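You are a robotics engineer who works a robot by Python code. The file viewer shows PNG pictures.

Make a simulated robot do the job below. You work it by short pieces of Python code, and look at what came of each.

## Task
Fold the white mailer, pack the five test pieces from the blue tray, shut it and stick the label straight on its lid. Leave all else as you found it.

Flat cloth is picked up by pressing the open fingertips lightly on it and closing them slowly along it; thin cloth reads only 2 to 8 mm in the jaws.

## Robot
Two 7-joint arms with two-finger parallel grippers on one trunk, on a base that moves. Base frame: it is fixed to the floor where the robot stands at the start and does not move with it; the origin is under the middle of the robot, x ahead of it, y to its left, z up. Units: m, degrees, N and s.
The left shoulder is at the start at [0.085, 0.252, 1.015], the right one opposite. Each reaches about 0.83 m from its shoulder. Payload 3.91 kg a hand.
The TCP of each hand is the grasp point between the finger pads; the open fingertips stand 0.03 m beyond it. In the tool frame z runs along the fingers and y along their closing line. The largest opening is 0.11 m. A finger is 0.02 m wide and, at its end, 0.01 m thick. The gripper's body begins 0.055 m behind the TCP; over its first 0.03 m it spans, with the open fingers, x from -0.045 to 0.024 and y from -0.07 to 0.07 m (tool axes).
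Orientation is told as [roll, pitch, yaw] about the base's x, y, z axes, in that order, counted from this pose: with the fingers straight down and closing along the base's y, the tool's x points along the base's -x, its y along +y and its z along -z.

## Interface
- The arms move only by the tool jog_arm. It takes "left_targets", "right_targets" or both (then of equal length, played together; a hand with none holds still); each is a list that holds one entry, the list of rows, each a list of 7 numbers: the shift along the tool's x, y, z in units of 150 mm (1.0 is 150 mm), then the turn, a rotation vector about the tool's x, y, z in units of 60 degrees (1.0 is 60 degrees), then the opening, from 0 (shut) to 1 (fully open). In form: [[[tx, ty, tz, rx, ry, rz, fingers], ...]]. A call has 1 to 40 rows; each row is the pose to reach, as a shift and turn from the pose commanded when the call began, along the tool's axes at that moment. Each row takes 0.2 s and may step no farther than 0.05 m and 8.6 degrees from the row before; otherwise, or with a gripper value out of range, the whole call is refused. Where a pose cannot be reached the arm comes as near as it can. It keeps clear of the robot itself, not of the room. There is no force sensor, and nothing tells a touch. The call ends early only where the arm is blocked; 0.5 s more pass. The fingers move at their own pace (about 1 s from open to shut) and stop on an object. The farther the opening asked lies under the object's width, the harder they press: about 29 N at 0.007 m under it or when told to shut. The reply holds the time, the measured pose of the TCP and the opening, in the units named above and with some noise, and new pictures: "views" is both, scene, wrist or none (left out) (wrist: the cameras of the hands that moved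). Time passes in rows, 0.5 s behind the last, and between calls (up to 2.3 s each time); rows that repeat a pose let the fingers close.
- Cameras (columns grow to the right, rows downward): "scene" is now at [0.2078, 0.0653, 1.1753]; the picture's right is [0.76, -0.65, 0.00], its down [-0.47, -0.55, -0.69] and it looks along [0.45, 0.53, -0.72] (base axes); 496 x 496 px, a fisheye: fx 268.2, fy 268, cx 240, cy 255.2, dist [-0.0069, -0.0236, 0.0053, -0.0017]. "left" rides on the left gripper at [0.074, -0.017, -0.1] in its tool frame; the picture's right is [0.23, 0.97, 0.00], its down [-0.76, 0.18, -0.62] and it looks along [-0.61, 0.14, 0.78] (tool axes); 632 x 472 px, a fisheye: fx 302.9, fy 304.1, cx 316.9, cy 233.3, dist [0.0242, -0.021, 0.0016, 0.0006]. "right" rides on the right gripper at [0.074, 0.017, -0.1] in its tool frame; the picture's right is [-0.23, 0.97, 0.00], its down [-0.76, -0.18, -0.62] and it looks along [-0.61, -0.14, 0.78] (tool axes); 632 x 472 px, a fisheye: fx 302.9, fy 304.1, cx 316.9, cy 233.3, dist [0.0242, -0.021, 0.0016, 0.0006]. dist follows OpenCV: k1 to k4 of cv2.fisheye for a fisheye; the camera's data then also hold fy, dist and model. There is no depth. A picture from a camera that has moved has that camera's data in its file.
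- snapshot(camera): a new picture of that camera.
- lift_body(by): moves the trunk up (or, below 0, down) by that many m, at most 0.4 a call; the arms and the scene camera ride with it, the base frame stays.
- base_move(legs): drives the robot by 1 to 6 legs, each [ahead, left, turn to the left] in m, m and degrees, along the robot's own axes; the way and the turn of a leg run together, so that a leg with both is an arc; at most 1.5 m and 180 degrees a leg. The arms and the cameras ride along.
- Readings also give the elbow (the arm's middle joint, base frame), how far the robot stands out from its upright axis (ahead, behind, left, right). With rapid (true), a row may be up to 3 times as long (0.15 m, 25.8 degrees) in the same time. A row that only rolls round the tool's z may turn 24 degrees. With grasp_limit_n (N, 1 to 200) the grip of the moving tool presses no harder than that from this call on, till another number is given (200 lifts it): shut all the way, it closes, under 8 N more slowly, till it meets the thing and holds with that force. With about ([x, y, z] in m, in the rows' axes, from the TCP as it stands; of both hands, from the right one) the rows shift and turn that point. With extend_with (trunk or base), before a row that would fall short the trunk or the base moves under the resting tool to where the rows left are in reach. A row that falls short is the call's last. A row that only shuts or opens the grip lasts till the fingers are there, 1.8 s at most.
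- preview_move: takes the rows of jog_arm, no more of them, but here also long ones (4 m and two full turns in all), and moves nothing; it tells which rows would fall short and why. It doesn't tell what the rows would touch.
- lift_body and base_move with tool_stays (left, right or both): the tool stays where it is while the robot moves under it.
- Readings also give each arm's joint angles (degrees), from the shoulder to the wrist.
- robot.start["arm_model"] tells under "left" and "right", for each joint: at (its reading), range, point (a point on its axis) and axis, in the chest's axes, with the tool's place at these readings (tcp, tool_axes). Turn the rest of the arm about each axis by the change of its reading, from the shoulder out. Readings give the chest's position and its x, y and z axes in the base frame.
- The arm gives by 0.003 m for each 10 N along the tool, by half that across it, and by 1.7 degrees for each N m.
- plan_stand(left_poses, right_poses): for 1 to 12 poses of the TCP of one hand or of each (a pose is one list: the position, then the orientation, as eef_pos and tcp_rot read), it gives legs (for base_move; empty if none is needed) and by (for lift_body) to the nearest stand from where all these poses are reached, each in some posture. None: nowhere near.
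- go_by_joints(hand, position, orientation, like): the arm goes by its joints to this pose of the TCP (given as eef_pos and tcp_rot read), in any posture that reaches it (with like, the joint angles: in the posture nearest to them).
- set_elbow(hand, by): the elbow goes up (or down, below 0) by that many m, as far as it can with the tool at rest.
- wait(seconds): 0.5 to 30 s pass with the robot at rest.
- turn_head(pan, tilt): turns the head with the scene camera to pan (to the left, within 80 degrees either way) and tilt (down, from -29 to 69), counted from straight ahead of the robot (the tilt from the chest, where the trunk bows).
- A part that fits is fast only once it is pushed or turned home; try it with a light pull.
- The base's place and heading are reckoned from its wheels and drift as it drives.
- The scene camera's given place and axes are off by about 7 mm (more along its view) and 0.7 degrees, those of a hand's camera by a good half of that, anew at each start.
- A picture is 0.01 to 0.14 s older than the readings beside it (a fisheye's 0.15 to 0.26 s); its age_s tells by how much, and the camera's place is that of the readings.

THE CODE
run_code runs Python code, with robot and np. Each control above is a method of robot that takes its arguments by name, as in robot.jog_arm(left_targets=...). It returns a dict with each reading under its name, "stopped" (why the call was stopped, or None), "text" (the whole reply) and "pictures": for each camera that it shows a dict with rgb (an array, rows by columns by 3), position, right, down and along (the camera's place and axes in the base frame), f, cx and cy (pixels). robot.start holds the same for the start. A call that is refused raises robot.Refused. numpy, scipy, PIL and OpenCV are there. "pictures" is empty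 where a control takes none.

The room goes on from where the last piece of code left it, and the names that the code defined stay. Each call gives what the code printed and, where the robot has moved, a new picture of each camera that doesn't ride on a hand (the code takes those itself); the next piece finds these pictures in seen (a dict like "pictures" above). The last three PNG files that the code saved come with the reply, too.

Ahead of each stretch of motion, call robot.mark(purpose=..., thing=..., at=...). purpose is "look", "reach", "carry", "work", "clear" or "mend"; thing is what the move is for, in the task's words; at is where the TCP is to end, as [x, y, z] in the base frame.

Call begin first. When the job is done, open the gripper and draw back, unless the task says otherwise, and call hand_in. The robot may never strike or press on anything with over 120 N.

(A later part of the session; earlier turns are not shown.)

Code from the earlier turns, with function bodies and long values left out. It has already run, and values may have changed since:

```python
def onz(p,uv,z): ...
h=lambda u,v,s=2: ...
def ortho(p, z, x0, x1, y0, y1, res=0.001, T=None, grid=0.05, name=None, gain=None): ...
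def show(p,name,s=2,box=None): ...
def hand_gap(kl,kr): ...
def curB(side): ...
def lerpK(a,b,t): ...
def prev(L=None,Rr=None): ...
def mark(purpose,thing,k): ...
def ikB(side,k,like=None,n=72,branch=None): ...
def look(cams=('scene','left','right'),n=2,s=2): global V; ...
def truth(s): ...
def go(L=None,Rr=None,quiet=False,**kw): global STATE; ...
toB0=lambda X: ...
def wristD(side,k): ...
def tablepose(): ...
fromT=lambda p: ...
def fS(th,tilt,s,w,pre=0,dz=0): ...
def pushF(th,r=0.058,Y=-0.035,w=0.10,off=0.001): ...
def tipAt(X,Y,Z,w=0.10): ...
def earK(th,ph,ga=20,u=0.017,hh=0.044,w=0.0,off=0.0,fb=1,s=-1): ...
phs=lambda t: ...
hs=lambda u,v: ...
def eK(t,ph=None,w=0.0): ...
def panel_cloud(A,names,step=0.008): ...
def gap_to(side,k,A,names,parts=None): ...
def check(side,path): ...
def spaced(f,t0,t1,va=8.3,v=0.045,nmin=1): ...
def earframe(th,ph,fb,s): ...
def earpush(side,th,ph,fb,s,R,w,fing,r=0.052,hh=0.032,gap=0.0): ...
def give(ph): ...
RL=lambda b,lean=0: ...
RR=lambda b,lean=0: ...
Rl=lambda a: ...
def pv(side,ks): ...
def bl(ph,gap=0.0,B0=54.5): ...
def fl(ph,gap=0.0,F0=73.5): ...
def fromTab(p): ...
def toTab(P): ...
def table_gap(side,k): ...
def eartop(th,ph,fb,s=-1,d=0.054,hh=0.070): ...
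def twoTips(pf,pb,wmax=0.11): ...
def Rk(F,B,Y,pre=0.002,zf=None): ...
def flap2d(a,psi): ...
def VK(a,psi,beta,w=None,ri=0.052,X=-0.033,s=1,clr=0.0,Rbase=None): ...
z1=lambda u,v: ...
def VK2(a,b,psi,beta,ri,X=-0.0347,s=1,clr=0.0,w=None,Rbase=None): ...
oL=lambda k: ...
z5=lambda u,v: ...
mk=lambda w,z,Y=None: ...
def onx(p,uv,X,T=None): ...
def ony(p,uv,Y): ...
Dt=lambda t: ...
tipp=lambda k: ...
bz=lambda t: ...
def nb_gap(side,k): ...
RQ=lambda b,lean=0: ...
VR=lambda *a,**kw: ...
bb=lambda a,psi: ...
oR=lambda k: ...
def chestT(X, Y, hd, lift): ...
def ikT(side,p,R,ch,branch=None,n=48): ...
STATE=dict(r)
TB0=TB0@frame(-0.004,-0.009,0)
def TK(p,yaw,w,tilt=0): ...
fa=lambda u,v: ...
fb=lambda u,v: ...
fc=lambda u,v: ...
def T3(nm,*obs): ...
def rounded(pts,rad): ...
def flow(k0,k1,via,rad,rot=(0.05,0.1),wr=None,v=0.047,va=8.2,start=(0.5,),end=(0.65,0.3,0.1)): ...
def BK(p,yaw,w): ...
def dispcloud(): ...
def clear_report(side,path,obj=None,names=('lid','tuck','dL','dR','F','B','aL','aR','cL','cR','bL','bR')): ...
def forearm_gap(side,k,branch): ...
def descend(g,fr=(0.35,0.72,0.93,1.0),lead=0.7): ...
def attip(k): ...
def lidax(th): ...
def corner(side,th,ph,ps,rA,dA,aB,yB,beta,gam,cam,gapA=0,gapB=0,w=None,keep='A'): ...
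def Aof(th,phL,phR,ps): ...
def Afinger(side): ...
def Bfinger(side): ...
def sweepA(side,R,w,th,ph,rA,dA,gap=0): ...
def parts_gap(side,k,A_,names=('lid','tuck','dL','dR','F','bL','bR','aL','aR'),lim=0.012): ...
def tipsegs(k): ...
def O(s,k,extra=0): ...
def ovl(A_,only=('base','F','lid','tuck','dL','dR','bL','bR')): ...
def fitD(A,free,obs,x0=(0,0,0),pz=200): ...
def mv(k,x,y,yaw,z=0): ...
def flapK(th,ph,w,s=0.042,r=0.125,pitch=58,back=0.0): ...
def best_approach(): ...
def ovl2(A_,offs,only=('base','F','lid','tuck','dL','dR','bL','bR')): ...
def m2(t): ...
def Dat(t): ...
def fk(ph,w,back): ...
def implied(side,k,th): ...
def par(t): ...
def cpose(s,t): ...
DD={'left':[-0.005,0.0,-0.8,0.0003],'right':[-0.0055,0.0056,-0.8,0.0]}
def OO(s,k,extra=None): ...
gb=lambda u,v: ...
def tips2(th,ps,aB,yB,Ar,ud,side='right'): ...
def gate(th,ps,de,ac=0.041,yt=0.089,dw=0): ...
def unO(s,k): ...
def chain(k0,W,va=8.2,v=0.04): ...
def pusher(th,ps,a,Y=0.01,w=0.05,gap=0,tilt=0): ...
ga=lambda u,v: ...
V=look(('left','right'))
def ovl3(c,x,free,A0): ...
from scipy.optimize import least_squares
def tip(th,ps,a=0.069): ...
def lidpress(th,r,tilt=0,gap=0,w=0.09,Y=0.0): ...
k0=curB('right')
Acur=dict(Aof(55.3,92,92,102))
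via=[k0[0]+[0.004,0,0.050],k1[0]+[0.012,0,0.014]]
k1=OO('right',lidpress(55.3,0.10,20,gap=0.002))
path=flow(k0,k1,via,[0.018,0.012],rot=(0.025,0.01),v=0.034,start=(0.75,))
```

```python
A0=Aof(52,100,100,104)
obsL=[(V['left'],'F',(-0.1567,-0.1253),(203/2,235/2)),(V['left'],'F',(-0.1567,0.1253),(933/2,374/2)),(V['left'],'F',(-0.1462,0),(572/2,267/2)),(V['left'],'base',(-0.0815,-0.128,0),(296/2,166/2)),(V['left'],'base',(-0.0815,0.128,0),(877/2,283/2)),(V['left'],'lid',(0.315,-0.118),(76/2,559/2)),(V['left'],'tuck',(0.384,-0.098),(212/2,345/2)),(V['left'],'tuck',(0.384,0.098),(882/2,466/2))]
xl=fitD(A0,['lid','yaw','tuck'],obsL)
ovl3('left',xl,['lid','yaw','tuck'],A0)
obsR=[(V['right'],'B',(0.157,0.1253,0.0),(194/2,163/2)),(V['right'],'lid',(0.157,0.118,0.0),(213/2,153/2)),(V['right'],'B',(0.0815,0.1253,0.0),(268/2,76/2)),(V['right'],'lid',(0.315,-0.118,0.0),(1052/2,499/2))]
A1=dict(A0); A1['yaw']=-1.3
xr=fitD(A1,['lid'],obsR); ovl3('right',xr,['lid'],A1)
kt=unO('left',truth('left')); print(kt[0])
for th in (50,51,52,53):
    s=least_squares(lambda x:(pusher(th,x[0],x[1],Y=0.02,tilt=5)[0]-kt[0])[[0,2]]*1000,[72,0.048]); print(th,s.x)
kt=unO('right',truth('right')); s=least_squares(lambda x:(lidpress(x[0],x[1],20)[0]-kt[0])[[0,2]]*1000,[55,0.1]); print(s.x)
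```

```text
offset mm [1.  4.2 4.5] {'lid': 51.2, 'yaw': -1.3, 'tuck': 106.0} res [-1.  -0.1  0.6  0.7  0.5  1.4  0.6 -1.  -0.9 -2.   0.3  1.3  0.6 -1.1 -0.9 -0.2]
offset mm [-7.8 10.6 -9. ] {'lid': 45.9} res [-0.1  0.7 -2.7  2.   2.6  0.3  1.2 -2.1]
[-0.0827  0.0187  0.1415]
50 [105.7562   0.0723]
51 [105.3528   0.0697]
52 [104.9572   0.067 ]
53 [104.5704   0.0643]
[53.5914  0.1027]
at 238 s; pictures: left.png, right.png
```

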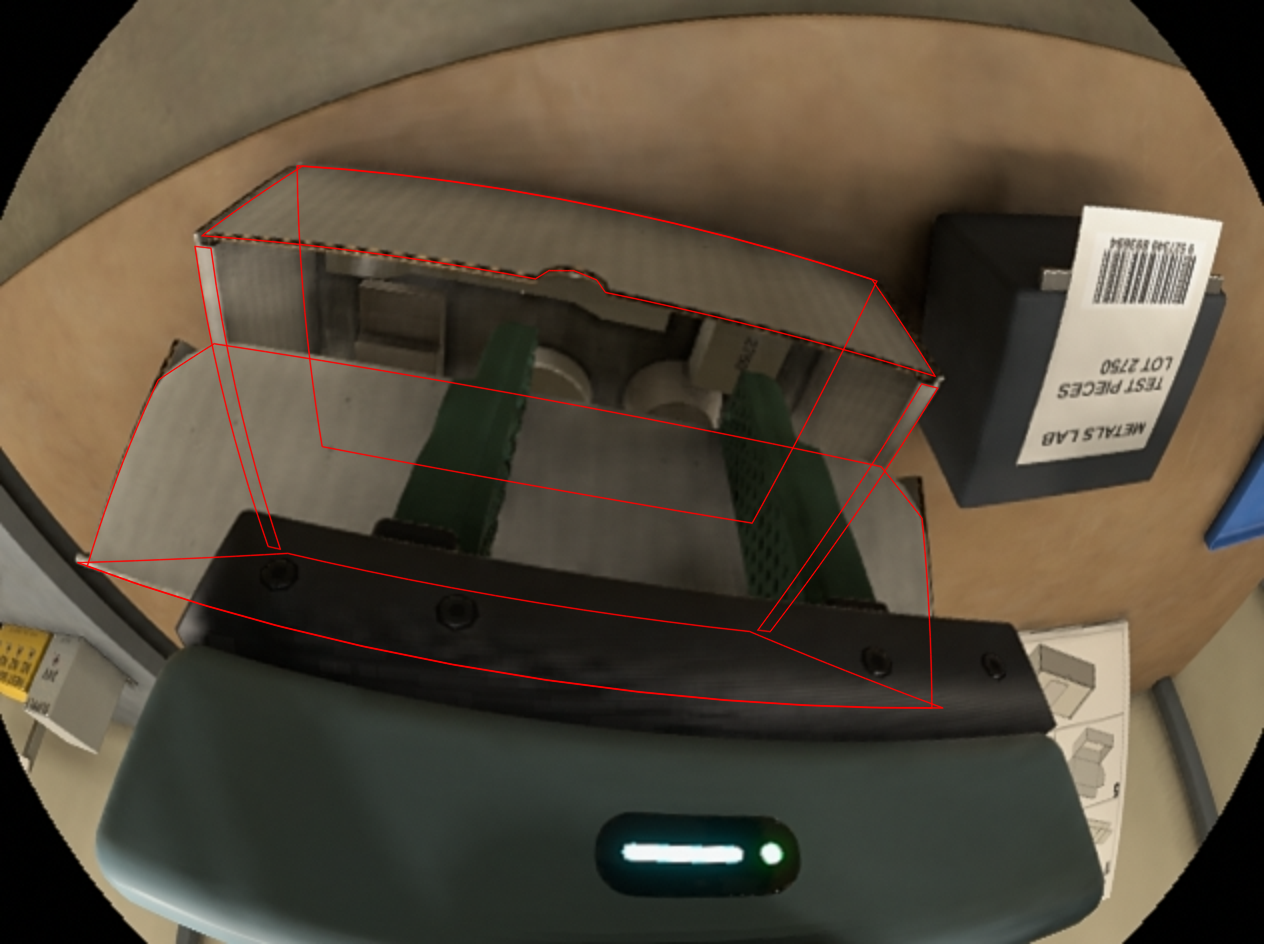

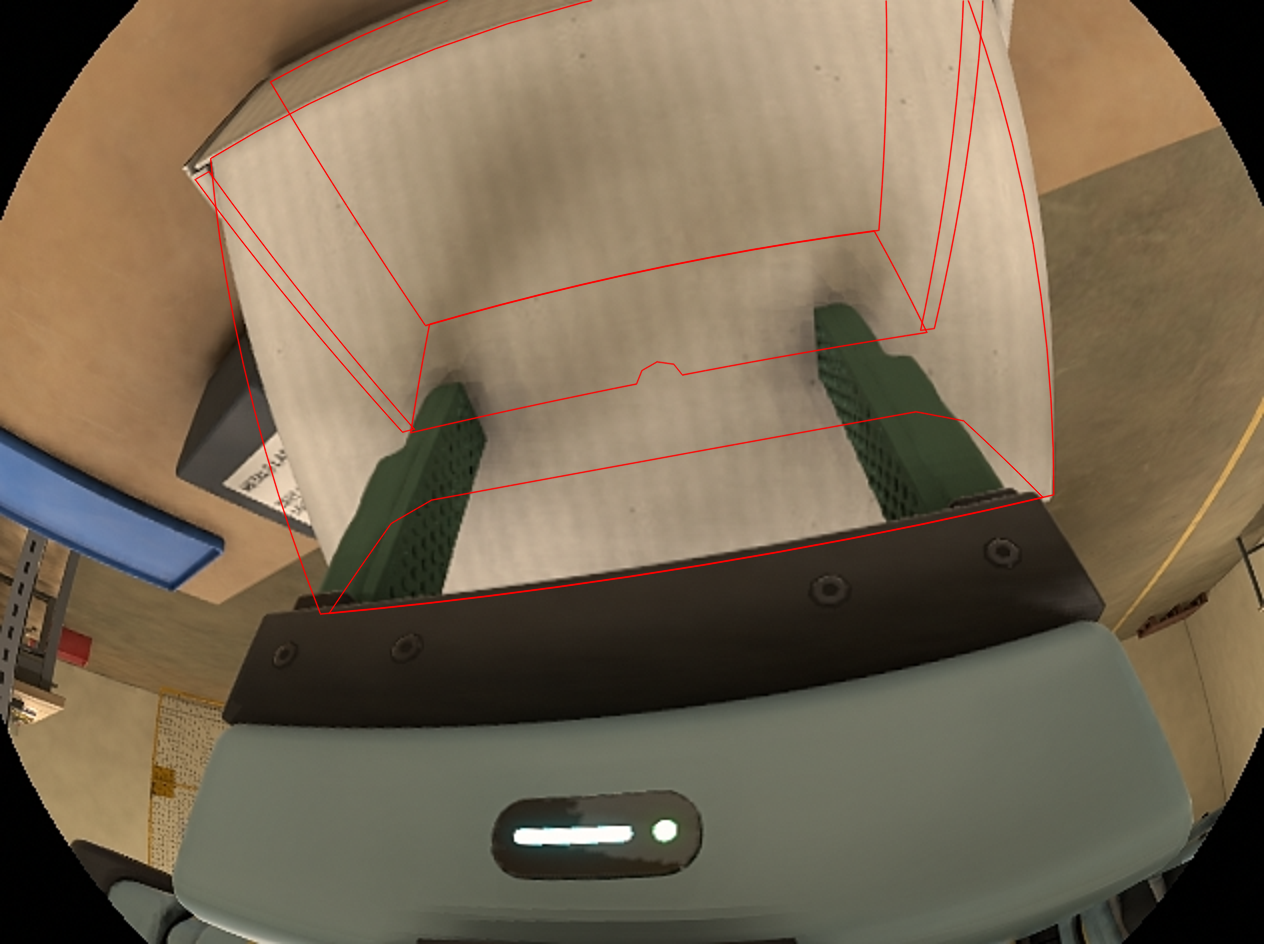

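```python
DD['left']=[0.002,0.0055,-1.2,0.003]
ths=[56.5,59.5,62,63,63.2]
Rr=[OO('right',lidpress(th,0.101,20)) for th in ths]
kL0=curB('left'); kL2=OO('left',pusher(63.2,105,0.047,Y=0.02,tilt=5))
L=[lerpK(kL0,kL2,t) for t in(0.02,0.35,0.75,0.96,1)]
print([np.round(k[0],4) for k in L],[np.round(k[0],4) for k in Rr],check('left',L),check('right',Rr)); prev(L,Rr)
mark('work','lid of the mailer',Rr[-1])
go(L,Rr); look()
```

```text
[array([-0.08  ,  0.0272,  0.1453]), array([-0.0801,  0.0272,  0.1415]), array([-0.0802,  0.0272,  0.1368]), array([-0.0802,  0.0272,  0.1344]), array([-0.0803,  0.0272,  0.134 ])] [array([0.0106, 0.0043, 0.1637]), array([0.0074, 0.0044, 0.1589]), array([0.0049, 0.0044, 0.1547]), array([0.004 , 0.0044, 0.153 ]), array([0.0038, 0.0044, 0.1527])] [] []
rows 5 min hand gap 0.023 at 4
every row is in reach
t 239.2 q L [88.5, 17.8, -93.2, 112.4, 68.1, -88.8, 94.6] R [86.2, 8.3, -79.9, 74.3, -91.0, 100.0, 66.9]
left true [-0.0811  0.0274  0.1323] true-cmd mm [-0.8  0.1 -1.6] rot [-0.03  0.02 -0.26] w 0.0502
right true [0.0019 0.0043 0.1548] true-cmd mm [-1.9 -0.1  2.1] rot [ 0.13 -0.16 -0.07] w 0.0898
at 239 s; pictures: scene, scene.png, left.png, right.png
```

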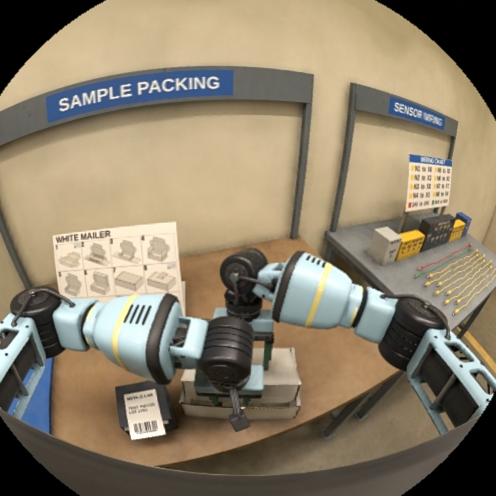

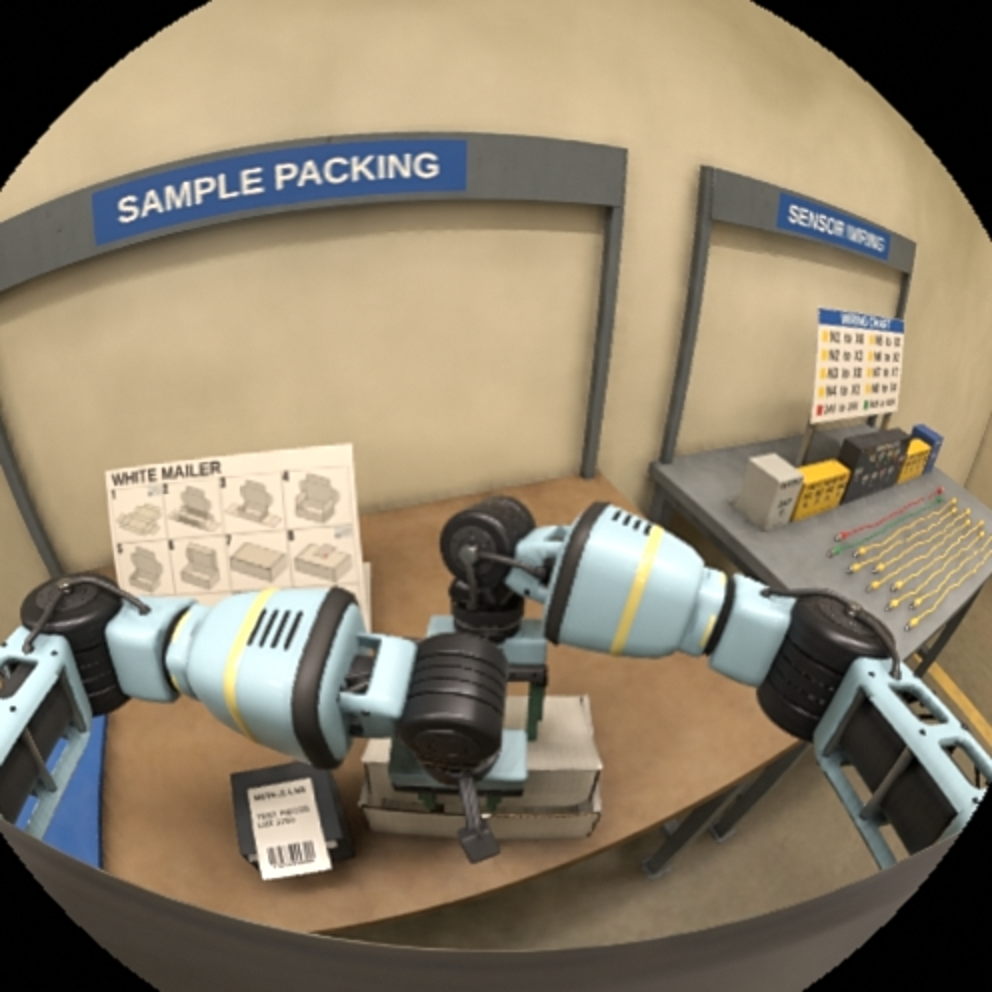

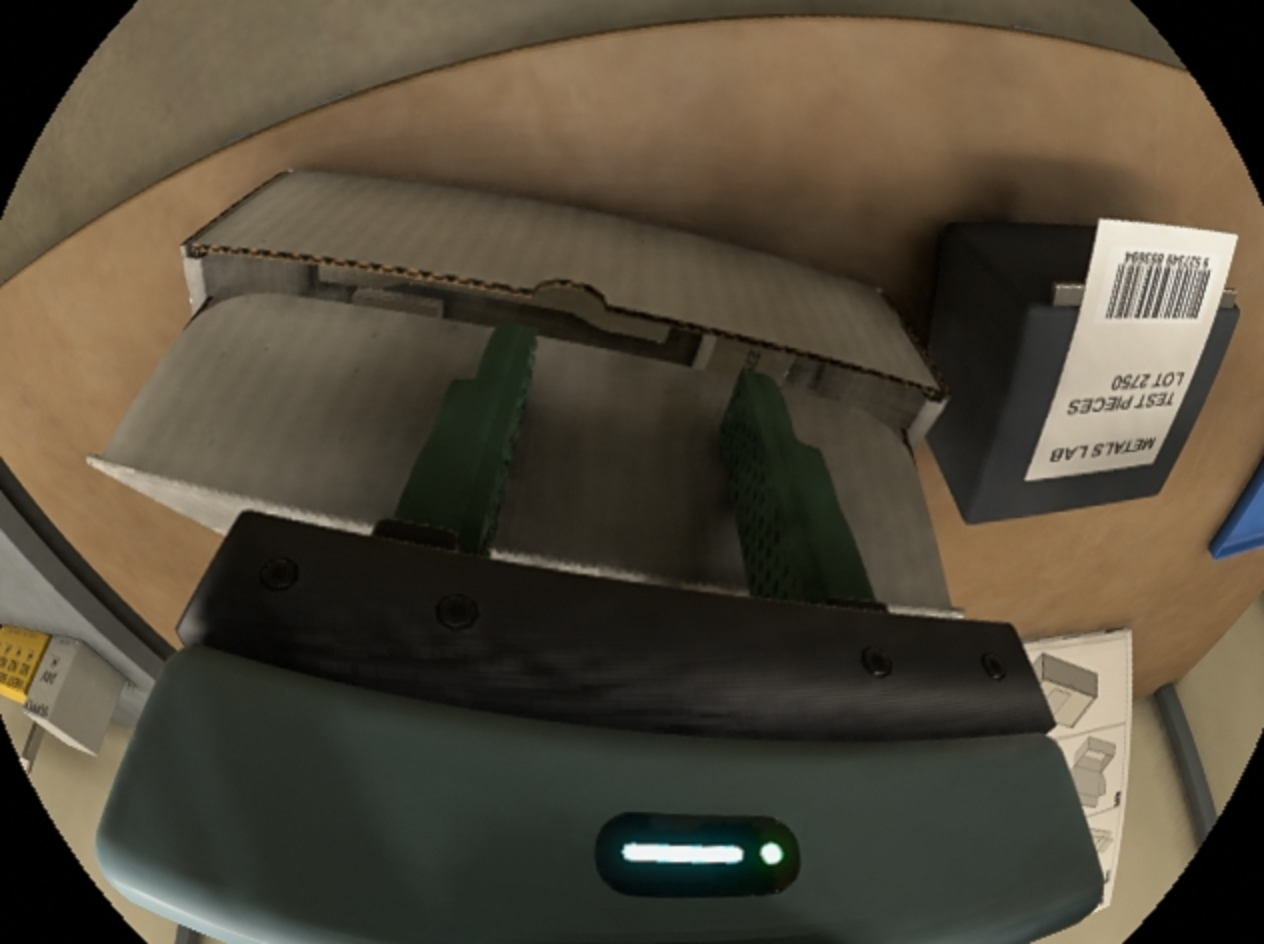

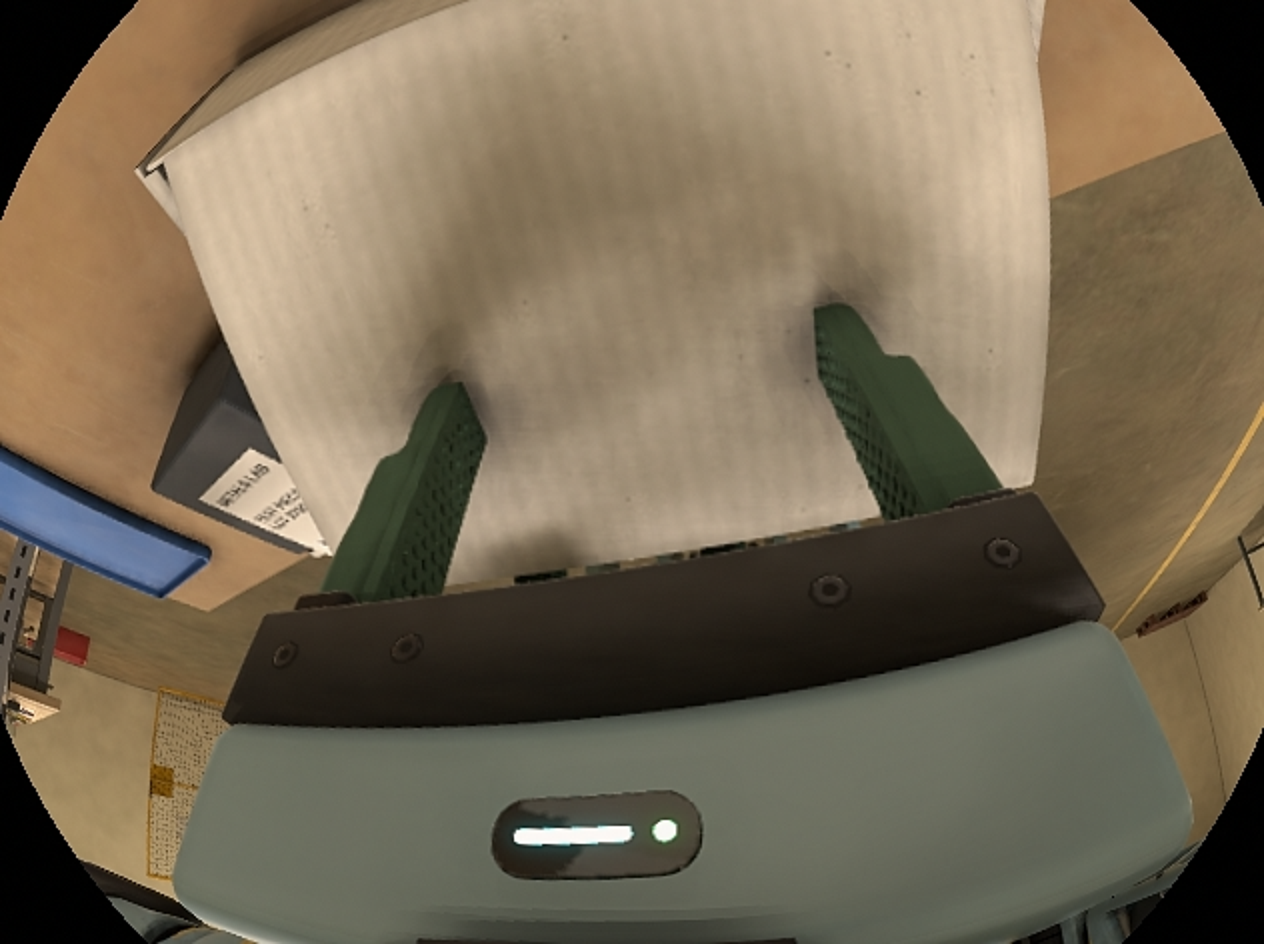

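```python
A0=Aof(62,100,100,104)
obsL=[(V['left'],'F',(-0.1567,-0.1253),(190/2,248/2)),(V['left'],'F',(-0.1567,0.1253),(941/2,392/2)),(V['left'],'F',(-0.1462,0),(568/2,283/2)),(V['left'],'base',(-0.0815,-0.128,0),(288/2,172/2)),(V['left'],'base',(-0.0815,0.128,0),(882/2,291/2)),(V['left'],'lid',(0.315,-0.118),(87/2,460/2)),(V['left'],'lid',(0.315,0.118),(963/2,611/2)),(V['left'],'tuck',(0.384,-0.098),(243/2,295/2)),(V['left'],'tuck',(0.384,0.098),(878/2,420/2))]
xl=fitD(A0,['lid','yaw','tuck'],obsL)
ovl3('left',xl,['lid','yaw','tuck'],A0)
print('tip',tip(xl[3]-0.5,xl[5]))
kt=unO('left',truth('left')); print(kt[0])
for th in (61,62,63):
    s=least_squares(lambda x:(pusher(th,x[0],x[1],Y=0.02,tilt=5)[0]-kt[0])[[0,2]]*1000,[72,0.048]); print(th,s.x)
kt=unO('right',truth('right')); s=least_squares(lambda x:(lidpress(x[0],x[1],20)[0]-kt[0])[[0,2]]*1000,[55,0.1]); print(s.x)
Vlab4=dict(V)
show(V['left'],'lab.png',6,(490,90,632,280))
```

```text
offset mm [-0.2  5.5  2.2] {'lid': 63.2, 'yaw': -1.5, 'tuck': 107.0} res [-1.8 -0.5  1.9  0.4  1.9  0.4 -0.  -0.8  0.4 -0.7 -0.5  2.1  0.3  3.4  3.9 -0.7 -5.9 -4.8]
tip [-0.0713  0.      0.081 ]
[-0.0835  0.0201  0.1293]
61 [104.9388   0.0547]
62 [104.6963   0.052 ]
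63 [104.4819   0.0493]
[62.6628  0.1037]
at 239 s; pictures: left.png, lab.png
```

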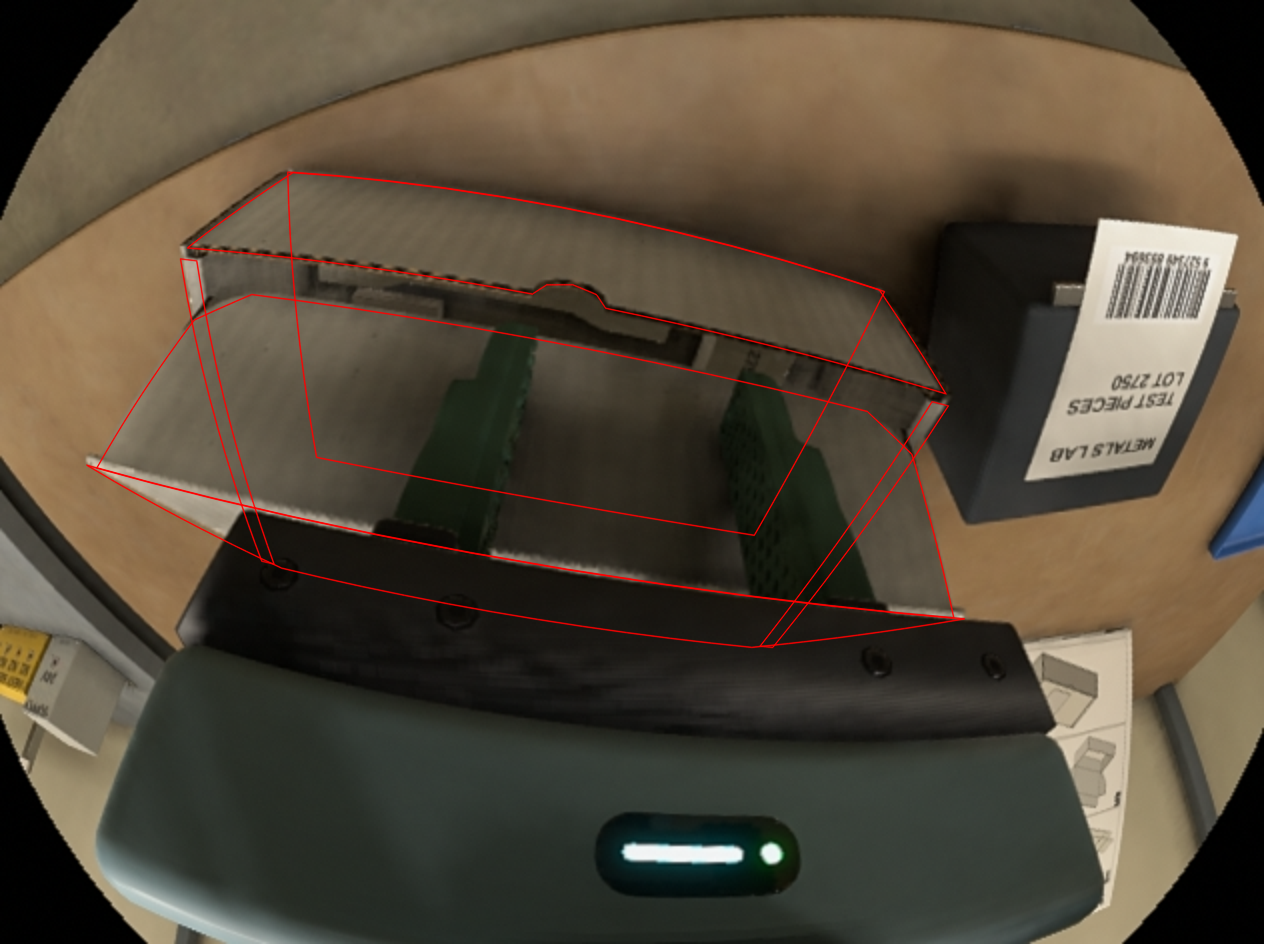

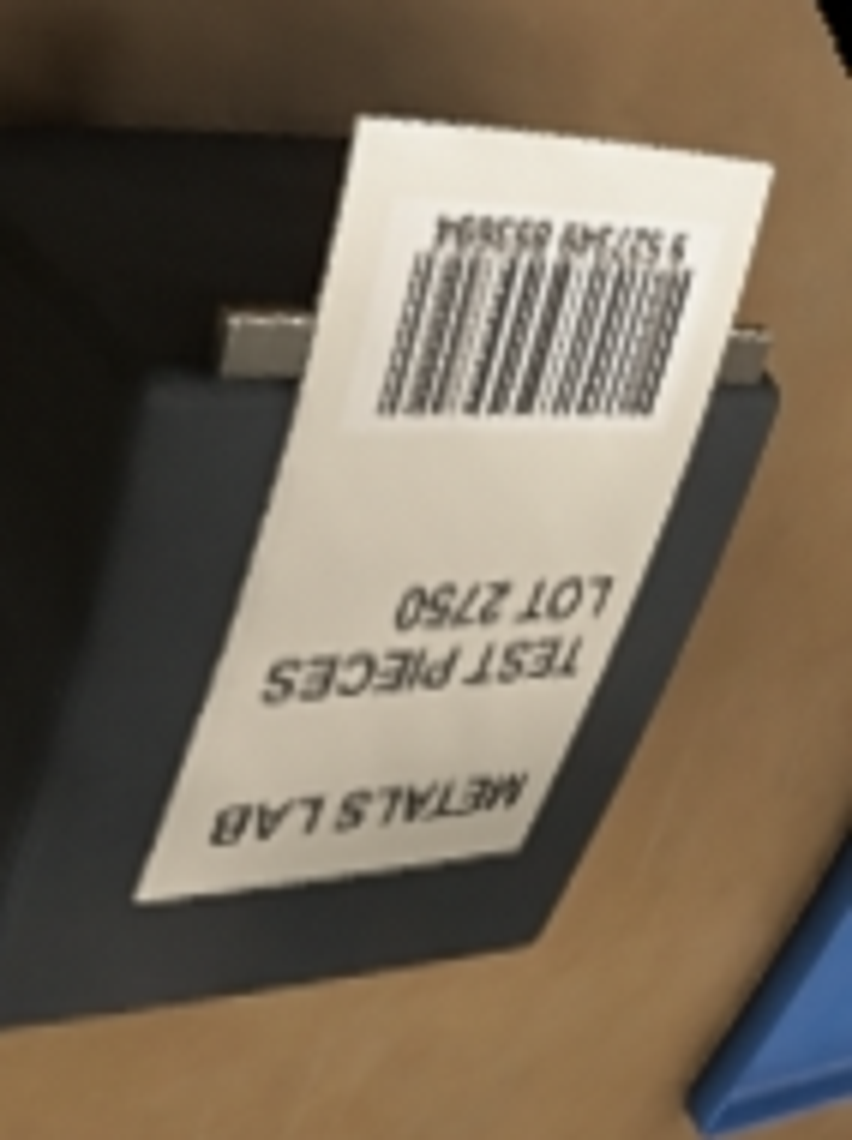

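```python
ths=[65.5,68.5,71.5,73.5,74]
Rr=[OO('right',lidpress(th,0.102,20)) for th in ths]
L=[OO('left',pusher(th,ps,a,Y=0.02,tilt=5)) for th,ps,a in[(65.5,104,0.043),(68.5,102,0.036),(71.5,97,0.028),(73.5,88,0.022),(74,85,0.021)]]
print([np.round(k[0],4) for k in L],[np.round(k[0],4) for k in Rr],check('left',L),check('right',Rr)); prev(L,Rr)
mark('work','lid of the mailer',Rr[-1])
go(L,Rr); look()
```

```text
[array([-0.0812,  0.0272,  0.1319]), array([-0.0826,  0.0273,  0.1311]), array([-0.085 ,  0.0273,  0.1314]), array([-0.0881,  0.0274,  0.1328]), array([-0.089 ,  0.0274,  0.1328])] [array([0.0009, 0.0045, 0.1491]), array([-0.0015,  0.0046,  0.1437]), array([-0.0034,  0.0046,  0.1388]), array([-0.0044,  0.0046,  0.1357]), array([-0.0046,  0.0046,  0.1349])] [] []
rows 5 min hand gap 0.020 at 2
every row is in reach
t 240.4 q L [88.1, 17.7, -93.4, 113.6, 67.4, -89.3, 96.1] R [84.5, 8.5, -80.9, 75.4, -92.1, 98.5, 67.5]
left true [-0.0883  0.0274  0.1322] true-cmd mm [ 0.7  0.  -0.6] rot [ 0.01 -0.11  0.1 ] w 0.0502
right true [-0.0059  0.0049  0.1358] true-cmd mm [-1.3  0.2  0.9] rot [ 0.13 -0.05  0.02] w 0.09
at 240 s; pictures: scene, scene.png, left.png, right.png
```

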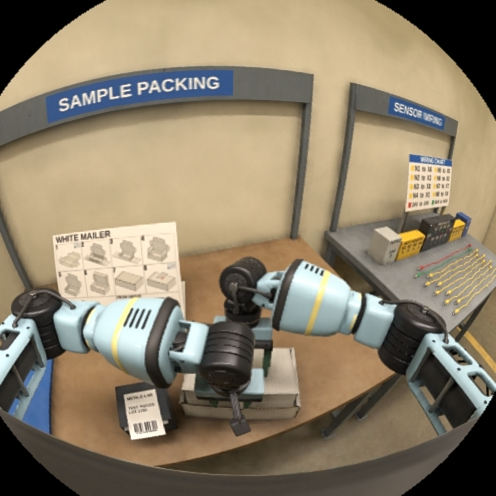

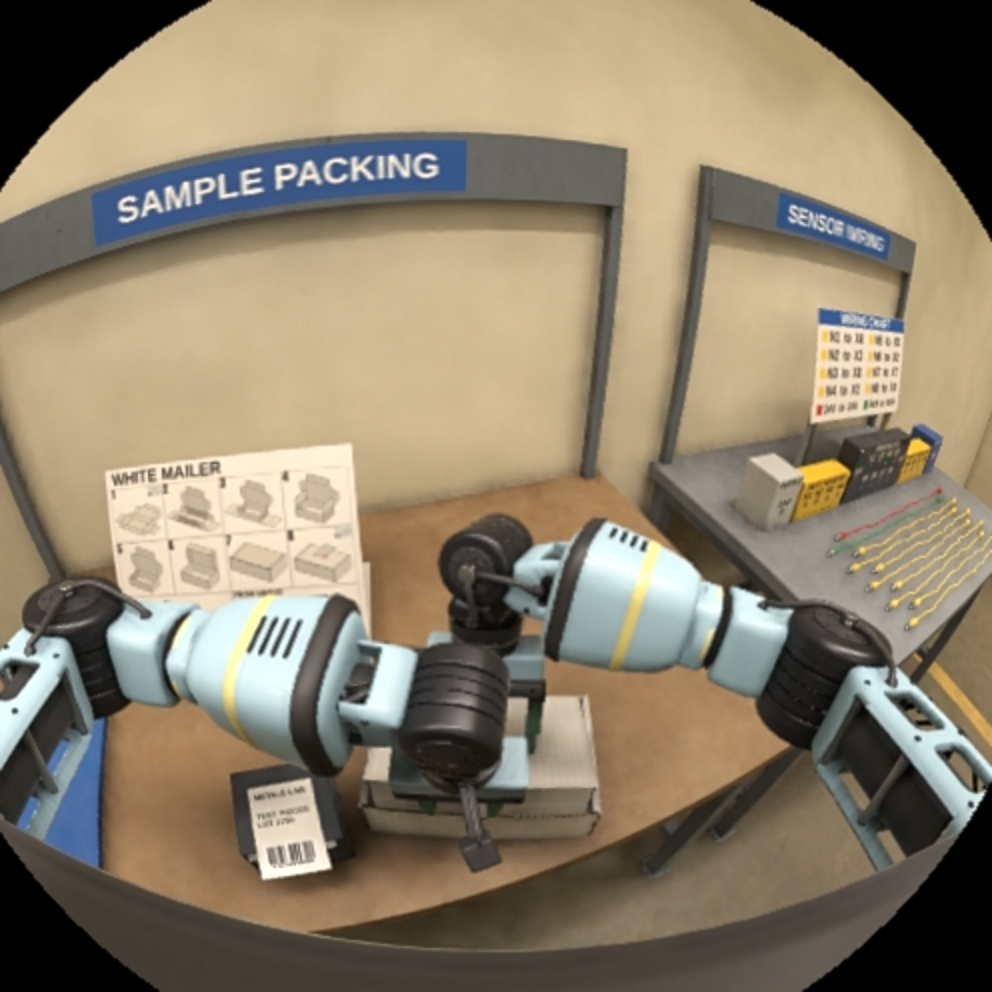

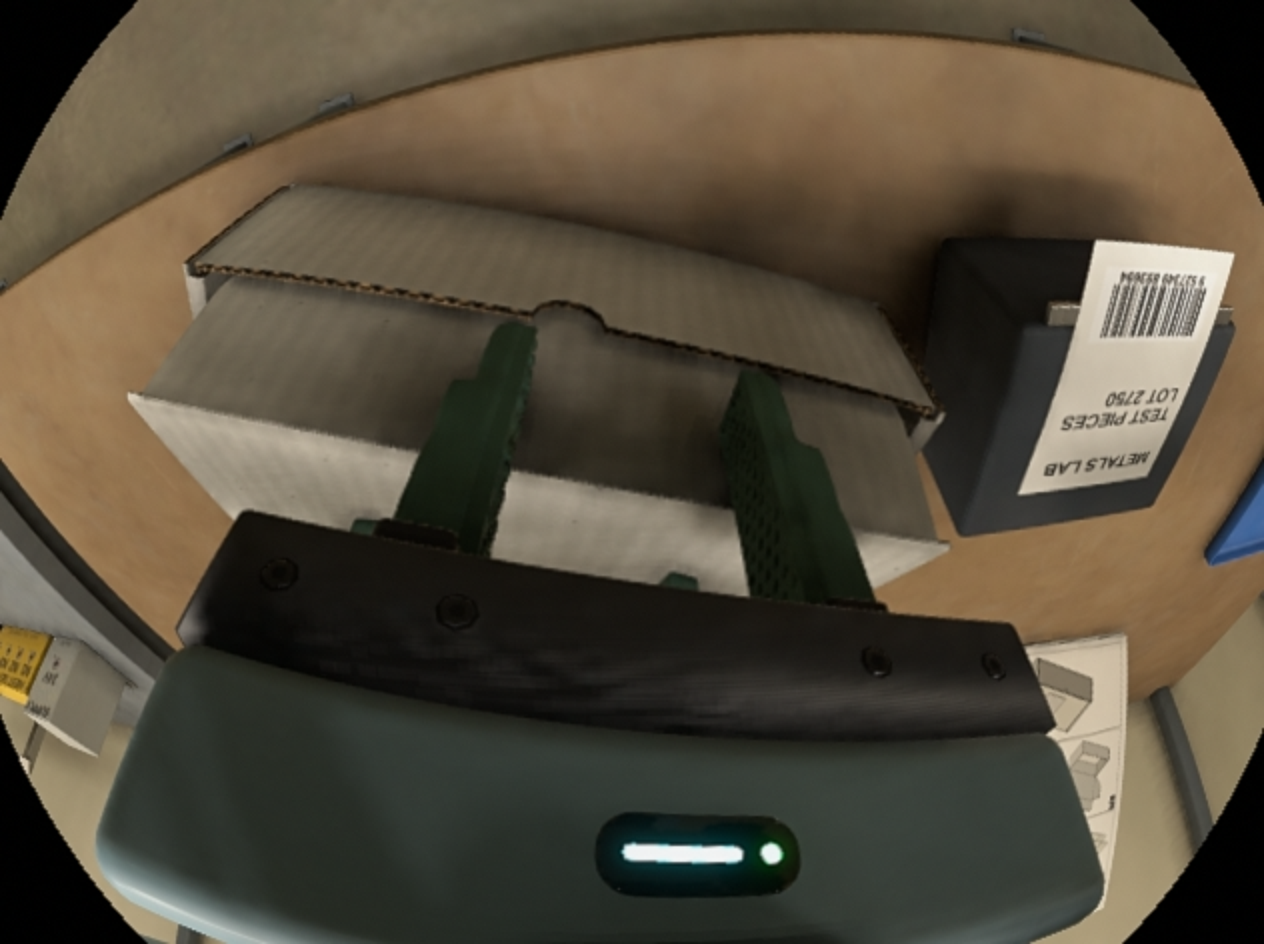

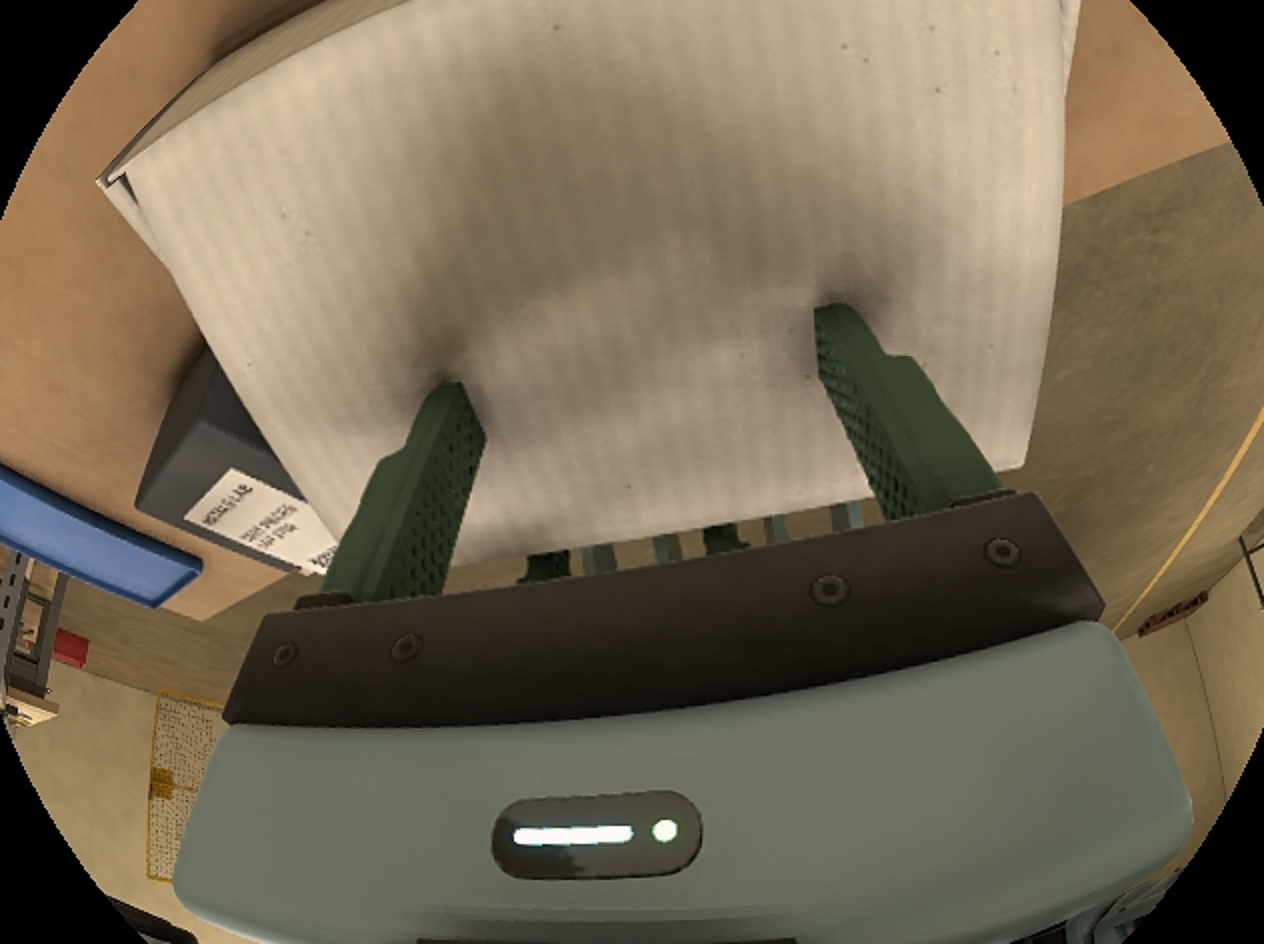

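```python
Vlab5=dict(V)
print(STATE['text'])
show(V['left'],'lab.png',6,(490,100,632,280)); show(V['scene'],'sc.png',10,(105,370,190,450)); show(V['right'],'r.png',8,(60,190,180,300))
```

```text
t: 240.4
left_eef_pos: [0.3713, 0.5125, 0.9335]
left_tcp_rot: [0.0, -5.1, -0.4]
left_width: 0.0502
left_joint angles: [88.1, 17.7, -93.4, 113.6, 67.4, -89.3, 96.1]
left_elbow: [0.3599, 0.8219, 1.1364]
right_eef_pos: [0.4526, 0.4939, 0.9362]
right_tcp_rot: [0.0, -20.0, 179.2]
right_width: 0.09
right_joint angles: [84.5, 8.5, -80.9, 75.4, -92.1, 98.5, 67.5]
right_elbow: [0.3623, 0.2264, 1.1217]
left joints allow a turn about the tool's z of: [270.0, -90.0]
right joints allow a turn about the tool's z of: [100.0, -240.0]
trunk travel left (down, up): [-0.484, 0.03]
robot x, y, heading: [0.0209, 0.4988, 0.1]
stands out: [0.566, 0.28, 0.379, 0.342]
chest position: [0.0285, 0.4964, 1.2362]
chest axes: [[0.9688, 0.0026, -0.2477], [-0.0026, 1.0, 0.0002], [0.2477, 0.0004, 0.9688]]
head pan, tilt: [0.0, 35.1]
at 240 s; pictures: lab.png, sc.png, r.png
```

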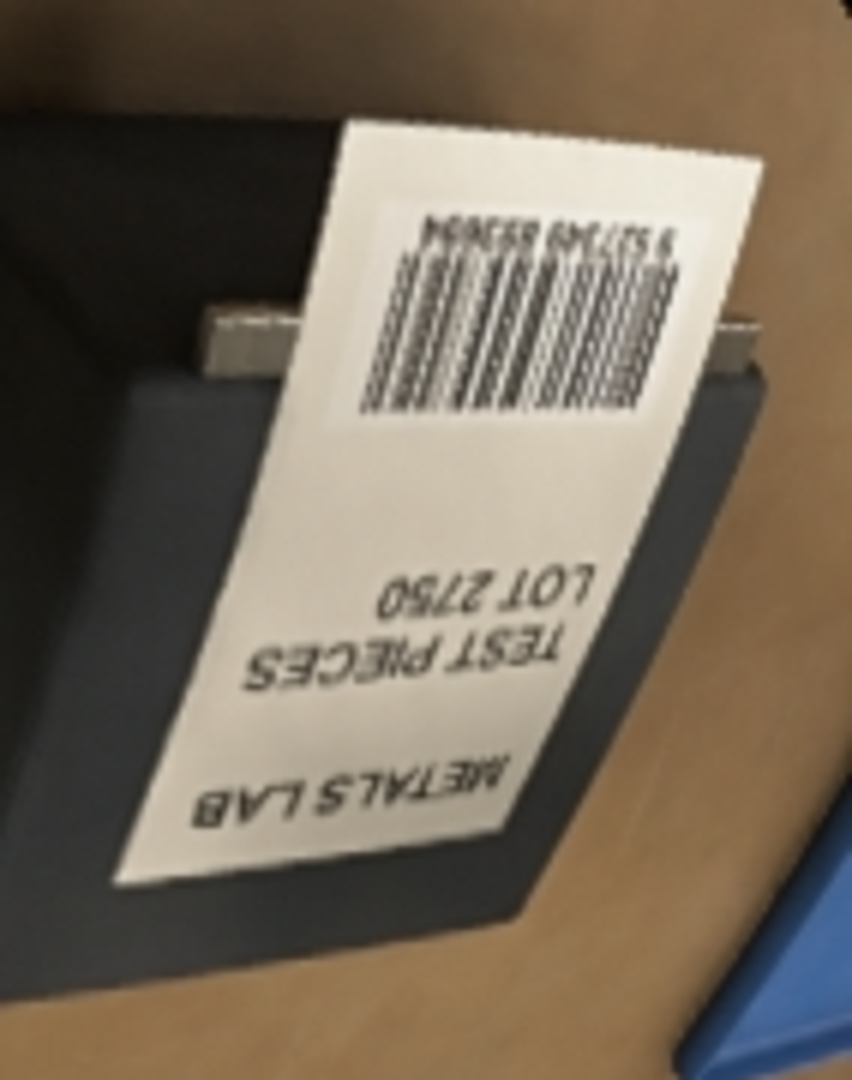

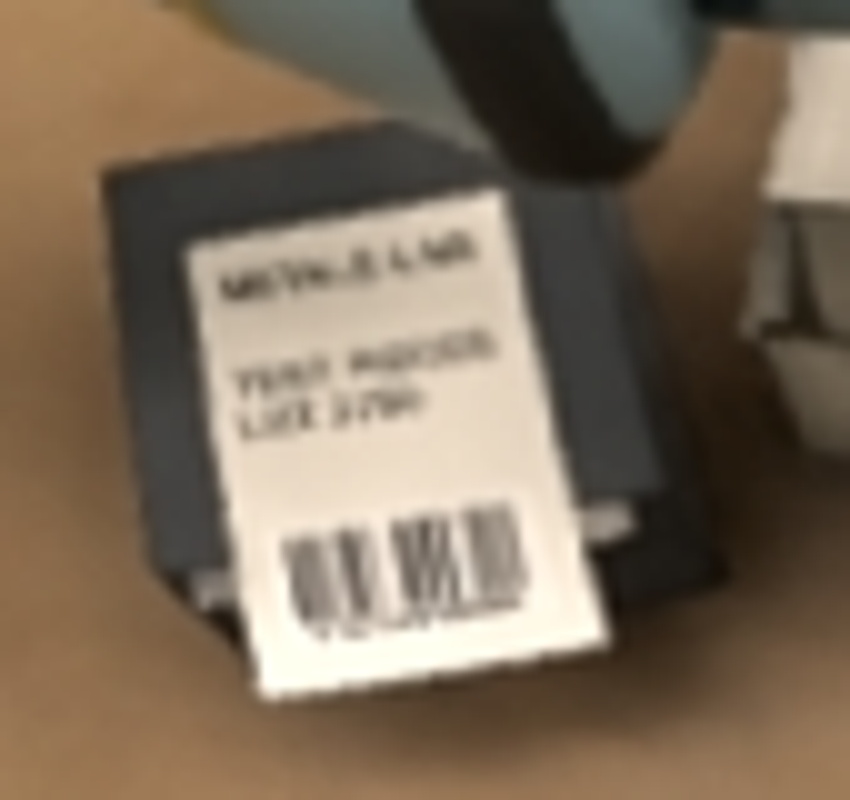

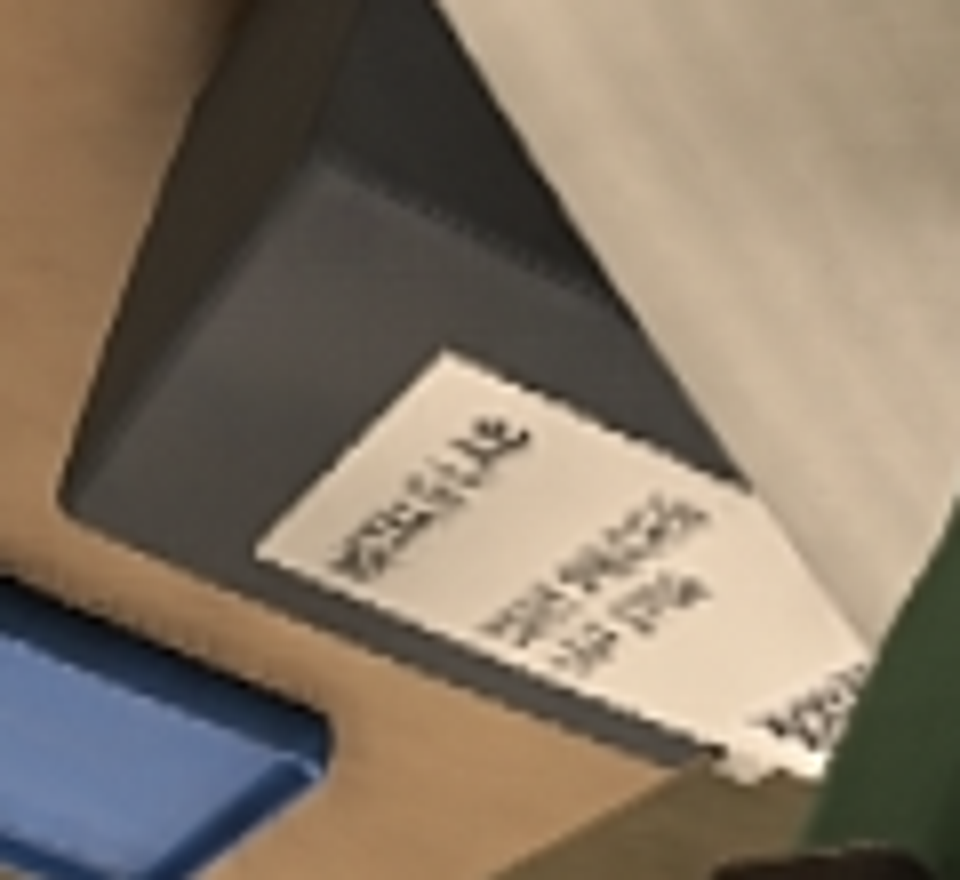

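```python
def hc(u,v,s,o): a=h(u,v,s); return (a[0]+o[0],a[1]+o[1])
l5=lambda u,v:(Vlab5['left'],hc(u,v,6,(490,100))); l4=lambda u,v:(Vlab4['left'],hc(u,v,6,(490,90))); sc=lambda u,v:(Vlab5['scene'],hc(u,v,10,(105,370))); r5=lambda u,v:(Vlab5['right'],hc(u,v,8,(60,190)))
NR=T3('near right',l5(346,119),l4(358,116),sc(614,645))
NL=T3('near left',l5(765,159),l4(775,165),sc(260,701))
FR=T3('far right',l5(112,885),l4(133,903),sc(504,187),r5(445,347))
FL=T3('far left',l5(503,830),l4(522,850),sc(185,245),r5(252,552))
T3('bar right',l5(212,312),l4(226,314),sc(638,532)); T3('bar left',l5(762,325),l4(772,330),sc(198,612))
for z in (0.068,0.0705,0.073):
    print(z,[np.round(toB0(onz(*l5(*uv),z)[0]),4) for uv in [(346,119),(765,159),(112,885),(503,830),(212,312),(762,325)]])
    print('  sc',[np.round(toB0(onz(*sc(*uv),z)[0]),4) for uv in [(614,645),(260,701),(504,187),(185,245)]])
ortho(Vlab5['left'],0.0705,-0.17,0.02,0.29,0.46,0.0002,TB0,0.02,'o.png');
```

```text
near right [-0.1417  0.3374  0.0779] [array([-1.3, -1.4]), array([ 1.5, -1.8]), array([-0.2, -0.9])]
near left [-0.141   0.4165  0.0748] [array([-1.1, -1.1]), array([ 1.3, -1.5]), array([-0.2, -0.8])]
far right [-0.027   0.3395  0.0757] [array([-1.9, -1. ]), array([ 0.2, -0.7]), array([0. , 0.1]), array([-1.7,  1.8])]
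far left [-0.0278  0.4165  0.0757] [array([-1.4, -1.1]), array([ 0.9, -1. ]), array([0.4, 0.1]), array([-1.8,  1.5])]
bar right [-0.1169  0.3267  0.0761] [array([-1.3, -0.7]), array([ 1.7, -1.2]), array([-0. , -0.5])]
bar left [-0.118   0.4265  0.0756] [array([-1.2, -1.5]), array([ 1.6, -1.1]), array([-0.1, -0.9])]
0.068 [array([ 0.2066,  1.0361, -0.7302]), array([ 0.2018,  1.5124, -0.7302]), array([ 0.9185,  1.0438, -0.7302]), array([ 0.9152,  1.5264, -0.7302]), array([ 0.3538,  0.9578, -0.7302]), array([ 0.35  ,  1.5852, -0.7302])]
  sc [array([ 0.1344,  0.4598, -0.7302]), array([ 0.1337,  0.6528, -0.7302]), array([ 0.4212,  0.464 , -0.7302]), array([ 0.4194,  0.6563, -0.7302])]
0.0705 [array([ 0.2055,  1.034 , -0.7277]), array([ 0.2007,  1.509 , -0.7277]), array([ 0.9156,  1.0416, -0.7277]), array([ 0.9123,  1.523 , -0.7277]), array([ 0.3523,  0.9559, -0.7277]), array([ 0.3486,  1.5816, -0.7277])]
  sc [array([ 0.1335,  0.4594, -0.7277]), array([ 0.1328,  0.6521, -0.7277]), array([ 0.4198,  0.4636, -0.7277]), array([ 0.418 ,  0.6555, -0.7277])]
0.073 [array([ 0.2044,  1.0318, -0.7252]), array([ 0.1996,  1.5056, -0.7252]), array([ 0.9127,  1.0395, -0.7252]), array([ 0.9094,  1.5196, -0.7252]), array([ 0.3508,  0.9539, -0.7252]), array([ 0.3471,  1.5781, -0.7252])]
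  sc [array([ 0.1326,  0.4591, -0.7252]), array([ 0.132 ,  0.6513, -0.7252]), array([ 0.4184,  0.4632, -0.7252]), array([ 0.4166,  0.6548, -0.7252])]
at 240 s; pictures: o.png
```

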